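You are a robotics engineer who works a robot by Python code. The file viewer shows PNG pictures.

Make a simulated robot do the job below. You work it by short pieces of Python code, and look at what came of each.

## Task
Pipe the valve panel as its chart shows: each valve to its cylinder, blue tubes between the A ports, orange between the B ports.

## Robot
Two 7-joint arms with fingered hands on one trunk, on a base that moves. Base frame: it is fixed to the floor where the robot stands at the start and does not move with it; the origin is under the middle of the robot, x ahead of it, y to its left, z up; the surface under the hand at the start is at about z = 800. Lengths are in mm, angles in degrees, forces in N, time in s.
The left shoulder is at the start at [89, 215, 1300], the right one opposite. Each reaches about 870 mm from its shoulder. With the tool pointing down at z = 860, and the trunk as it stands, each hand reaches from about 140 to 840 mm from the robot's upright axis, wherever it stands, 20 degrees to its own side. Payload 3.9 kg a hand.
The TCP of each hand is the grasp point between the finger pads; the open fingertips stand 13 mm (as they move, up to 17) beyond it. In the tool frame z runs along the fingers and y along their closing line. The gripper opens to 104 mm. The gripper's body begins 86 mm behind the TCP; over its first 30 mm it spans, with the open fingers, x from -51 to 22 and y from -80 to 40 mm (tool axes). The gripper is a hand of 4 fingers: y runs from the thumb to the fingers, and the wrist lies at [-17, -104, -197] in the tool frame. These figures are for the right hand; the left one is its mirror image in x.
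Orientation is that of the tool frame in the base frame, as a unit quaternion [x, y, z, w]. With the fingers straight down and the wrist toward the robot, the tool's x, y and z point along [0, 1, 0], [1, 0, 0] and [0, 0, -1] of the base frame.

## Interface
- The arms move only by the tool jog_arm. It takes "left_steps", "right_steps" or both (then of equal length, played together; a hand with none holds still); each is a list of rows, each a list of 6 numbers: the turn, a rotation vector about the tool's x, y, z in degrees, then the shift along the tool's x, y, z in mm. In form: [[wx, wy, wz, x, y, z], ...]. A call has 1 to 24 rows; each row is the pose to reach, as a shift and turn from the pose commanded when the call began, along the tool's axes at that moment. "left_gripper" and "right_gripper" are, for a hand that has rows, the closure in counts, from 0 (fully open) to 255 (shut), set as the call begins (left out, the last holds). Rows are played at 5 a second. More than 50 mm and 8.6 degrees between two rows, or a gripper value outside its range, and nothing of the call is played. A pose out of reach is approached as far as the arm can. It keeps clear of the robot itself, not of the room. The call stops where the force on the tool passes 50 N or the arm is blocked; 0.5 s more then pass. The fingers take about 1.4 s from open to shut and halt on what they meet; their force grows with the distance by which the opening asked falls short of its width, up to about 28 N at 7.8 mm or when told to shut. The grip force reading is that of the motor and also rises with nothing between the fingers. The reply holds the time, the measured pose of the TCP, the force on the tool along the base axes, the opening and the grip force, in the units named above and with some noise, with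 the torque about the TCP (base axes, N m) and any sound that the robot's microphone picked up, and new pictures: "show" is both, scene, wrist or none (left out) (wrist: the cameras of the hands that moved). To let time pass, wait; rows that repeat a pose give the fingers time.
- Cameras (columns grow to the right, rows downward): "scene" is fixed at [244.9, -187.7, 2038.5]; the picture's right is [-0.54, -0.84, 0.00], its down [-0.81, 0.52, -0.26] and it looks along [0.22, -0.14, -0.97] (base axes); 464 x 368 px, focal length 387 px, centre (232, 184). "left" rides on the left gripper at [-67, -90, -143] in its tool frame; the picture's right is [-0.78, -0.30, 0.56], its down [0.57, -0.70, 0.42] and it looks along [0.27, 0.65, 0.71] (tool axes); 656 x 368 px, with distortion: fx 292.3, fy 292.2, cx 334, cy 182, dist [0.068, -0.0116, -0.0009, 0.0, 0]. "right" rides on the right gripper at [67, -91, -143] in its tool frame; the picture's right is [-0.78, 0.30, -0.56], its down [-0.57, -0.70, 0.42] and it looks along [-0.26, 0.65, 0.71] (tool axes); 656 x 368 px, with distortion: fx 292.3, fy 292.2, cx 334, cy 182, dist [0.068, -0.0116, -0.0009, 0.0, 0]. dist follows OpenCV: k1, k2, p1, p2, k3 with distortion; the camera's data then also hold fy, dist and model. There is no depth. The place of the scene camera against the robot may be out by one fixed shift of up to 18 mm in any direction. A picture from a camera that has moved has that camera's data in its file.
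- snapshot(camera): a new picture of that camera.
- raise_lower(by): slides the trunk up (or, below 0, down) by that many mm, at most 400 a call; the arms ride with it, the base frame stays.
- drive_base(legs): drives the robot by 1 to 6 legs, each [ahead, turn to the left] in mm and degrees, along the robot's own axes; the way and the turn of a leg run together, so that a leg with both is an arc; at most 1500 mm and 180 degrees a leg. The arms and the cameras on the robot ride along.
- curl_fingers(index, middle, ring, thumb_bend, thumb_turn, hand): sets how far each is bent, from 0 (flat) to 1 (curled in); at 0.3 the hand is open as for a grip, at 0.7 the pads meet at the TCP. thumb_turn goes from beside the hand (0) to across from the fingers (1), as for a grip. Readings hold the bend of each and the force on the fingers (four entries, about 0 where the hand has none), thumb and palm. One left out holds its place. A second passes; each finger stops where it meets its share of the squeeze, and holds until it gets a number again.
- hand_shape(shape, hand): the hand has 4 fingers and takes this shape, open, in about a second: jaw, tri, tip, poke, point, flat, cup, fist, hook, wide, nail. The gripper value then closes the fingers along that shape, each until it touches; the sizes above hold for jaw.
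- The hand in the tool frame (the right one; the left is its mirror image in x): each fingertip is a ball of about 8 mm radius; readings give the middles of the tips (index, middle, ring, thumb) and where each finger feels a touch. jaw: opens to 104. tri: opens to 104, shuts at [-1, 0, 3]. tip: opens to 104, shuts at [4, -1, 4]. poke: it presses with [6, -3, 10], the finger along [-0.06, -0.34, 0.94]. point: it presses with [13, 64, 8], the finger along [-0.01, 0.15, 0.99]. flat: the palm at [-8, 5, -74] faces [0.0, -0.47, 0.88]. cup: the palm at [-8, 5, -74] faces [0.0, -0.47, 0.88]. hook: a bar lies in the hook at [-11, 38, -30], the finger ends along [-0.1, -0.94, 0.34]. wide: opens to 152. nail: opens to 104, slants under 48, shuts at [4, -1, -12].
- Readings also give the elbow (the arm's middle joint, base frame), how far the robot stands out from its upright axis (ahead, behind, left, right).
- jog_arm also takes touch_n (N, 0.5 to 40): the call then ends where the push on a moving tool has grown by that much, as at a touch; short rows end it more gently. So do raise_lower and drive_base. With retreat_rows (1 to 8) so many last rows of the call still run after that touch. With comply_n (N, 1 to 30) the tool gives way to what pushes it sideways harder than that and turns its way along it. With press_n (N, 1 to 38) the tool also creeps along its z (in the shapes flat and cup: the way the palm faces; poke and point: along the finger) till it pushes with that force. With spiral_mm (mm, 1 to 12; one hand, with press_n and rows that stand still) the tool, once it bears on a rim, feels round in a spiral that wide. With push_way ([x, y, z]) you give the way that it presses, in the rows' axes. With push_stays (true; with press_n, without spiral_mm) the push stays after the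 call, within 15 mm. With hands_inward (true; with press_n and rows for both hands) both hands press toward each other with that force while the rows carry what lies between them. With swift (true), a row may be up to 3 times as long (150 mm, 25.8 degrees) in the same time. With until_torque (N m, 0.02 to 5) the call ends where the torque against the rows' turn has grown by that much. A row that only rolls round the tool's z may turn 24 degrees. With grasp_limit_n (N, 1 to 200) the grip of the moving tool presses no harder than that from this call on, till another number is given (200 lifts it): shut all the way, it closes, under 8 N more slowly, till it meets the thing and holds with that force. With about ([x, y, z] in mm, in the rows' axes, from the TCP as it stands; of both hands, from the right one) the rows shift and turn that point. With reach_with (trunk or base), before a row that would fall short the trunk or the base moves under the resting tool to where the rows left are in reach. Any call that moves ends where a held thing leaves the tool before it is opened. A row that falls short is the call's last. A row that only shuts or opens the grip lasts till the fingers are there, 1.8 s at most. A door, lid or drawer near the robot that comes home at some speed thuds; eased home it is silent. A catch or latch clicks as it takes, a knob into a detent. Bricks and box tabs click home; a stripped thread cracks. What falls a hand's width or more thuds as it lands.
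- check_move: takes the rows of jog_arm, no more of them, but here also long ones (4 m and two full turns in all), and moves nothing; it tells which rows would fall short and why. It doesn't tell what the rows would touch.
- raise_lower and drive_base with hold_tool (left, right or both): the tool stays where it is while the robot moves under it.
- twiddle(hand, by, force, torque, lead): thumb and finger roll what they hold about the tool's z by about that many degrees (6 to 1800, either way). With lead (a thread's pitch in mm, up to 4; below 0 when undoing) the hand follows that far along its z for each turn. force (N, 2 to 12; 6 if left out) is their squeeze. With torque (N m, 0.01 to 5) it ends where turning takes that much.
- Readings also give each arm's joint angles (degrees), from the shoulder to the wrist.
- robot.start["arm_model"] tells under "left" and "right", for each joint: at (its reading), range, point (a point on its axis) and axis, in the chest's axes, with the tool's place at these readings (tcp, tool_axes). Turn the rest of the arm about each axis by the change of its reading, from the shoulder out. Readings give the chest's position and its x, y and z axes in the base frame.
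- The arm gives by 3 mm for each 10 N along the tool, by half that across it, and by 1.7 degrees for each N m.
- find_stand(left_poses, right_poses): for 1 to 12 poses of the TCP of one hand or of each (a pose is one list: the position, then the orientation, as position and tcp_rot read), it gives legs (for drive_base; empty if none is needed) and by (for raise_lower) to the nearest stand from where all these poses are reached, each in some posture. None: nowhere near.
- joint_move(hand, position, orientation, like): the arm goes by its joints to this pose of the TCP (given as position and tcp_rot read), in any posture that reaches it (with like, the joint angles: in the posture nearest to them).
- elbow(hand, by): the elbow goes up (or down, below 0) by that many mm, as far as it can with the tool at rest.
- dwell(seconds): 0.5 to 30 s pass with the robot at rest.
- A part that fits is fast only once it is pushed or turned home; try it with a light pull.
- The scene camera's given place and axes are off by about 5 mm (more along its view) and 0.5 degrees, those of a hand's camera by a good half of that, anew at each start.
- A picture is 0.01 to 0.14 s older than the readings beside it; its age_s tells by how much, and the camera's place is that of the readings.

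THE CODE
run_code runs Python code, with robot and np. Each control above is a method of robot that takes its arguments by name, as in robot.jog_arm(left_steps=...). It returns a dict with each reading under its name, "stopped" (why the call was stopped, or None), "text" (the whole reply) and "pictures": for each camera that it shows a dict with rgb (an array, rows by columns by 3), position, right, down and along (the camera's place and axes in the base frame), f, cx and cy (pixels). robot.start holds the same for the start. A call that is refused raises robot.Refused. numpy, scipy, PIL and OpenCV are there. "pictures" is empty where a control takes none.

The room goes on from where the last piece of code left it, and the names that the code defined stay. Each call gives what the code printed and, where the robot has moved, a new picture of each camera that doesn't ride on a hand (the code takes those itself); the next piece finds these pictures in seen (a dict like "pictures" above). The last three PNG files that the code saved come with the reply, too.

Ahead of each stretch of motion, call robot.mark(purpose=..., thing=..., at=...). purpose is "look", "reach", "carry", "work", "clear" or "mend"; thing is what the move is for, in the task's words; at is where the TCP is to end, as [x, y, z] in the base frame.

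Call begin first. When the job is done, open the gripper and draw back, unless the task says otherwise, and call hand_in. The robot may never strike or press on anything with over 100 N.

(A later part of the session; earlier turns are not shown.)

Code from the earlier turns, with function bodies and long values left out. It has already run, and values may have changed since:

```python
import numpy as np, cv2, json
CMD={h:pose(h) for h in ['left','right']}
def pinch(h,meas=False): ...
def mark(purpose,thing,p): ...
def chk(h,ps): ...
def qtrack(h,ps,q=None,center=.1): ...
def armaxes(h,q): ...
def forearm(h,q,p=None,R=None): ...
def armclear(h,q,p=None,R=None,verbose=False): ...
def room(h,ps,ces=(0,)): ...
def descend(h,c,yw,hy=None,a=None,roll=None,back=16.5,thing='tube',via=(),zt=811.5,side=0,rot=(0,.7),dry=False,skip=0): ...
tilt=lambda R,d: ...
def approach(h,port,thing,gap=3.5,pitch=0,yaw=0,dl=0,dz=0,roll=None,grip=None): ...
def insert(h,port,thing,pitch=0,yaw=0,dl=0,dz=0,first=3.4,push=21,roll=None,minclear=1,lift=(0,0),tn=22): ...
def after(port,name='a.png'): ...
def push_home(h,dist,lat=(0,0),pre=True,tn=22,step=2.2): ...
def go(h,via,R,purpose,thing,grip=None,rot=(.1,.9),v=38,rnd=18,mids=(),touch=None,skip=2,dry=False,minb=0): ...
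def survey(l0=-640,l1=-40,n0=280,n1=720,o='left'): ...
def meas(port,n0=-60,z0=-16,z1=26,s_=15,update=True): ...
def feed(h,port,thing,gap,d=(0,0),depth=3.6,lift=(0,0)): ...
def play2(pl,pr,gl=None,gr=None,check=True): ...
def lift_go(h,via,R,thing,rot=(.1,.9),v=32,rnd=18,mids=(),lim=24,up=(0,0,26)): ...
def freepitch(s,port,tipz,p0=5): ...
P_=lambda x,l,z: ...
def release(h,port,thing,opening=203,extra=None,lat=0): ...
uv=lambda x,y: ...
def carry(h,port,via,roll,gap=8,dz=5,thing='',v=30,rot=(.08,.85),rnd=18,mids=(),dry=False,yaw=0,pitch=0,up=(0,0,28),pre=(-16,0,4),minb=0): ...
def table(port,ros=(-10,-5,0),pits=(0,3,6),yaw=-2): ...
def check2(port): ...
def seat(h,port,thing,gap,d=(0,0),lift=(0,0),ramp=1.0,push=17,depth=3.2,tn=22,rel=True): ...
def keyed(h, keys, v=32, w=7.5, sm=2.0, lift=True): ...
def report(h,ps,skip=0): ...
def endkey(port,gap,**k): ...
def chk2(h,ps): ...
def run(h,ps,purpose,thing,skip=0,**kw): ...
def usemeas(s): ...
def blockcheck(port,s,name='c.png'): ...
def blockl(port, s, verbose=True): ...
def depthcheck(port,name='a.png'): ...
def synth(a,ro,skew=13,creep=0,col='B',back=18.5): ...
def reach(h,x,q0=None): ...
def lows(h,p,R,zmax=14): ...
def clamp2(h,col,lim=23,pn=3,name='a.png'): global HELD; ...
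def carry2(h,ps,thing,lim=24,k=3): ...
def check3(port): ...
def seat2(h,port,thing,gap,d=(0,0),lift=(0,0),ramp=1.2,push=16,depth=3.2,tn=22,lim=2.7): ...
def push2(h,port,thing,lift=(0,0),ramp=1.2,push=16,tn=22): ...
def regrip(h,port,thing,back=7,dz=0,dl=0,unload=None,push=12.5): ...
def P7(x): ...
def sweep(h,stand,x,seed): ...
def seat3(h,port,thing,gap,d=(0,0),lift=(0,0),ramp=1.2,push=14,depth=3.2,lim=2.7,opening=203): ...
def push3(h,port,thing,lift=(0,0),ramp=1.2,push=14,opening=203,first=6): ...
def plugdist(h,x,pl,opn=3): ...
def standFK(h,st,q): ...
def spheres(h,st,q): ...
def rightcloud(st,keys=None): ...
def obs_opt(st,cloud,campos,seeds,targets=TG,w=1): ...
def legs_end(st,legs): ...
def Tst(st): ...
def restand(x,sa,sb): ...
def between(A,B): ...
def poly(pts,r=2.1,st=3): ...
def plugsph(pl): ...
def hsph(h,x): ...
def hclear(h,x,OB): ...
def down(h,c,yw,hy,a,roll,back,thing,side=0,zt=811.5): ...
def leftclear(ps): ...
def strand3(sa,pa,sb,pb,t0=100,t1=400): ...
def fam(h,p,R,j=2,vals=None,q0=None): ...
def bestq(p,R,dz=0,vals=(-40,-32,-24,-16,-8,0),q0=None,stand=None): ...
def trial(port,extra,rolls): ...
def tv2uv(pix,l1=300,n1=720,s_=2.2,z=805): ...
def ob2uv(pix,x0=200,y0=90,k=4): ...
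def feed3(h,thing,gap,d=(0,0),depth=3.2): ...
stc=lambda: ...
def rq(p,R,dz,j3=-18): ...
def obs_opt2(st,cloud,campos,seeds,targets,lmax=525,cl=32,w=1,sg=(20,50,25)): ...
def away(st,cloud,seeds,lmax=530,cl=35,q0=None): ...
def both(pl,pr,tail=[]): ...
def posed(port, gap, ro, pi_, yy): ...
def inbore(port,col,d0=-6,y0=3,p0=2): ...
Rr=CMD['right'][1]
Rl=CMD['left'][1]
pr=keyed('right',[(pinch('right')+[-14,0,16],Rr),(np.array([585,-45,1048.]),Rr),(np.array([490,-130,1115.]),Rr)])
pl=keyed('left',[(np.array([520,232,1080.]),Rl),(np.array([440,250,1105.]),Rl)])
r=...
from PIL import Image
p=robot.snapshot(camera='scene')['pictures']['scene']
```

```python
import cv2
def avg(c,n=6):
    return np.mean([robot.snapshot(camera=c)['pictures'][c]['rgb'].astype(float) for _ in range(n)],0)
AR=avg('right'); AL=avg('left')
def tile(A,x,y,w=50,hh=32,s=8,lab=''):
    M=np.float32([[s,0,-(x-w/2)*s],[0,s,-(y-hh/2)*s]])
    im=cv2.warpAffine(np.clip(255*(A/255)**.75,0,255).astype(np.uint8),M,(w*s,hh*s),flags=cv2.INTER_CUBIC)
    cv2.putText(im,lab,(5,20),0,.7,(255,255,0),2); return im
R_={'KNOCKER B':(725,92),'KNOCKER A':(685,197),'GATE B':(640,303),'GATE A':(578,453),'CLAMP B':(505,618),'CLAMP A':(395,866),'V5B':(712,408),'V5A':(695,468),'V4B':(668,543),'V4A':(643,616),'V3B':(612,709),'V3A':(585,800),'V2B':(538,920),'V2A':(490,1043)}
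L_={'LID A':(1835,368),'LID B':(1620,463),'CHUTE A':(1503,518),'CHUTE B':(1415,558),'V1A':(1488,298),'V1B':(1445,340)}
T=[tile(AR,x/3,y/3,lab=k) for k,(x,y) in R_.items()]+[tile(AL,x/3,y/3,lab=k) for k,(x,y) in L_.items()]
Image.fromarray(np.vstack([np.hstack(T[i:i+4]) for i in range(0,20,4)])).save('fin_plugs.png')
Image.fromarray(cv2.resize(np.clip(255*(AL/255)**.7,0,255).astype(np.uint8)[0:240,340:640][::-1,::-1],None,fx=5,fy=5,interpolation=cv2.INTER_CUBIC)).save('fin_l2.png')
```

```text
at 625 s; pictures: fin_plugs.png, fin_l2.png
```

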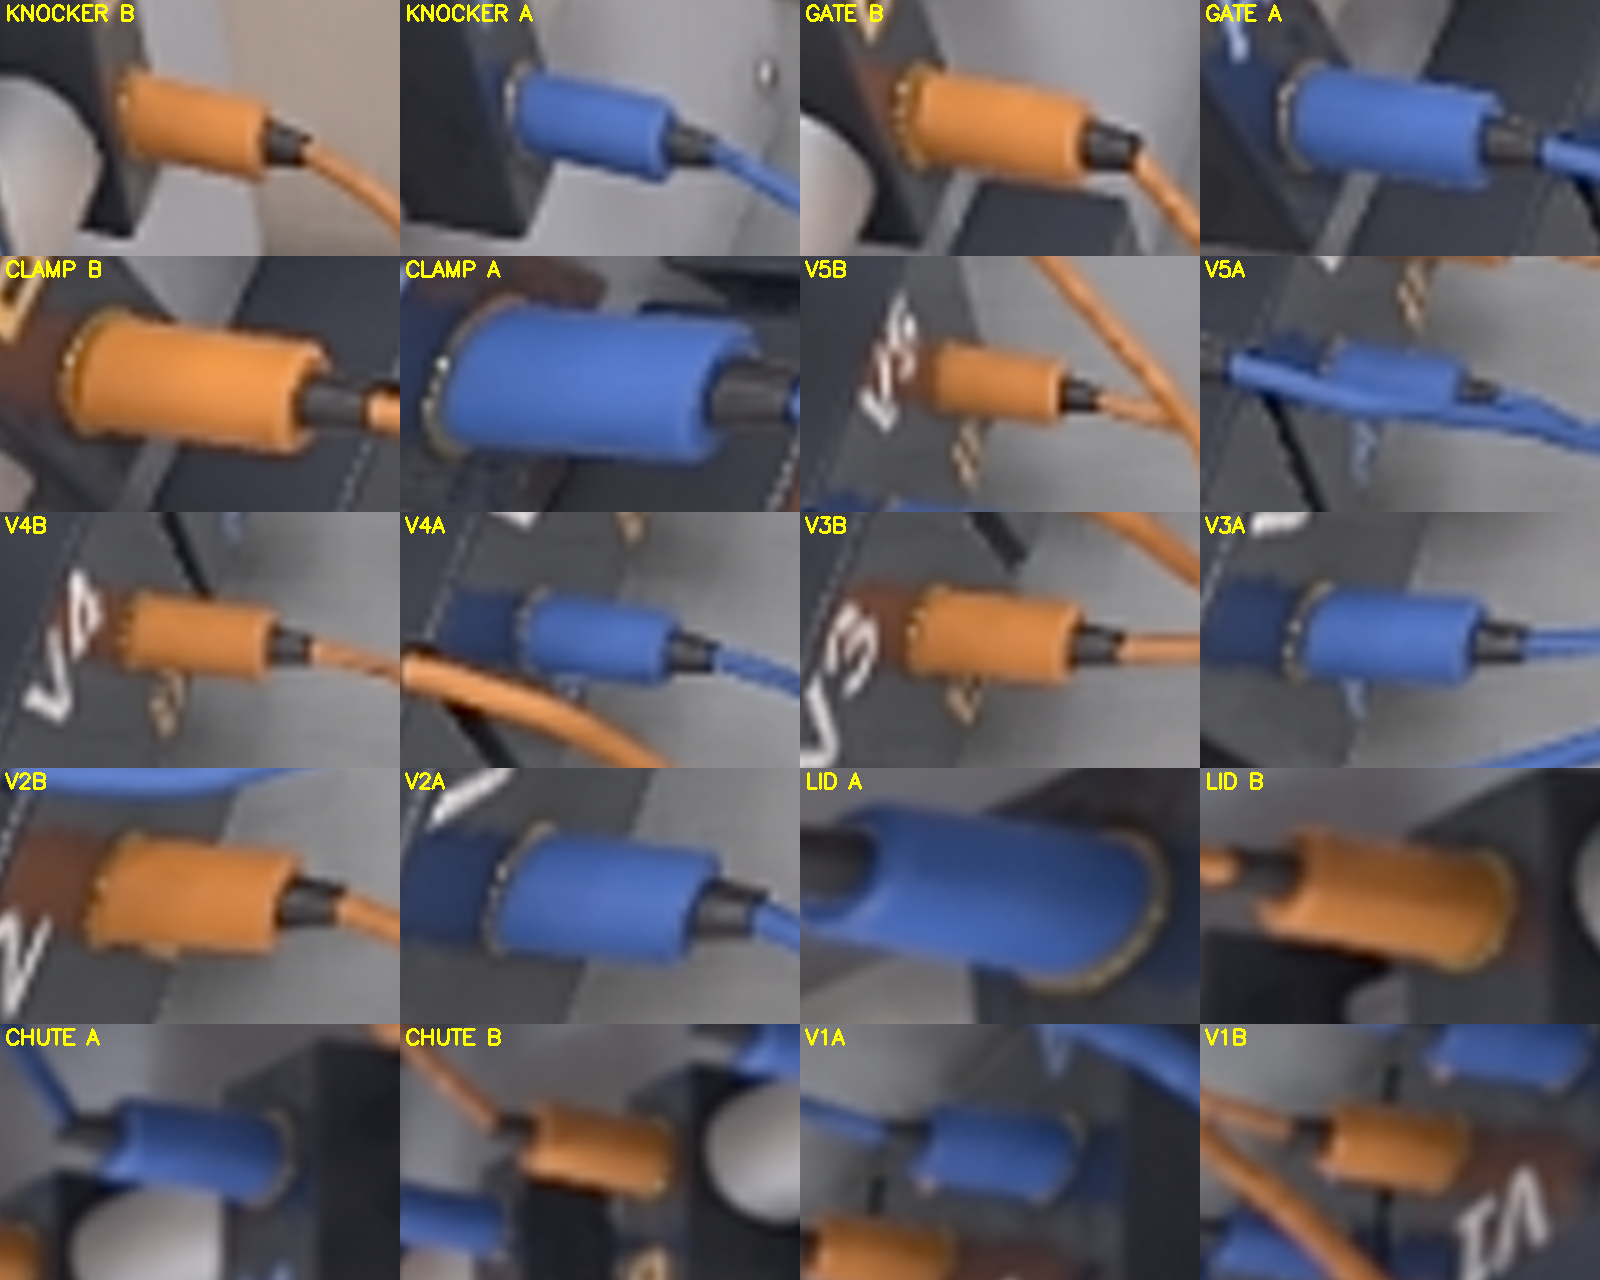

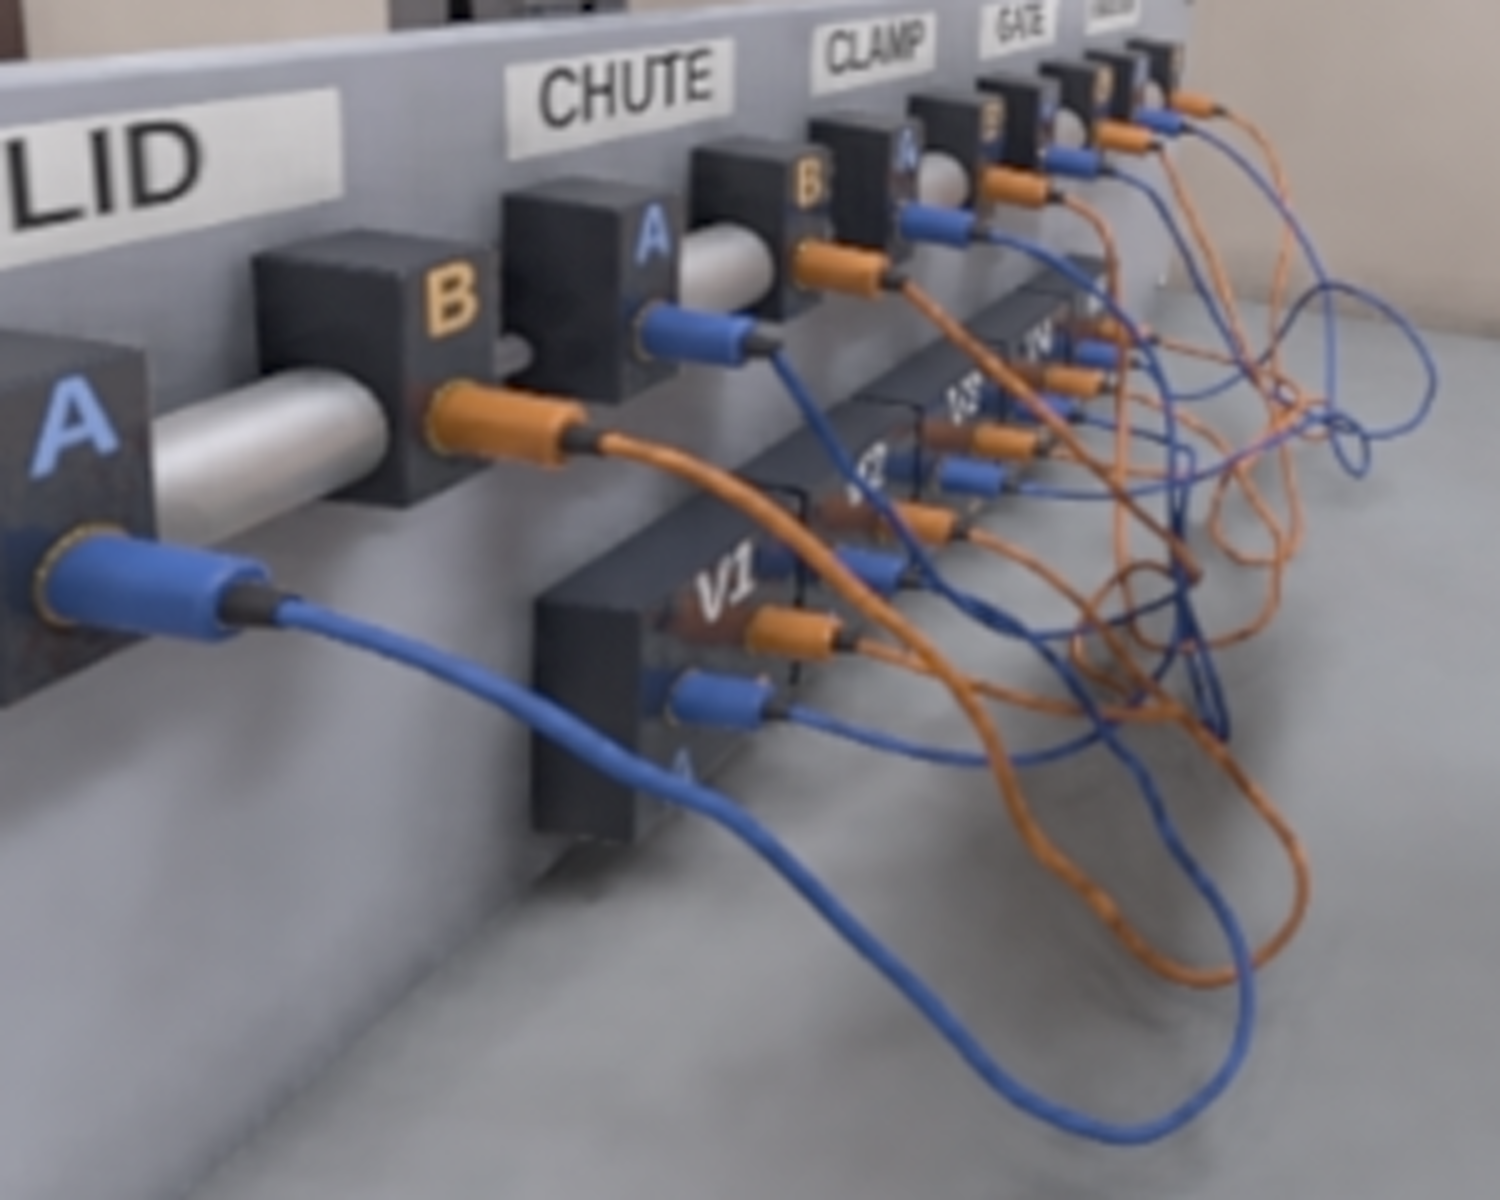

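Request:
hand_in()

```text
Handed in.
```

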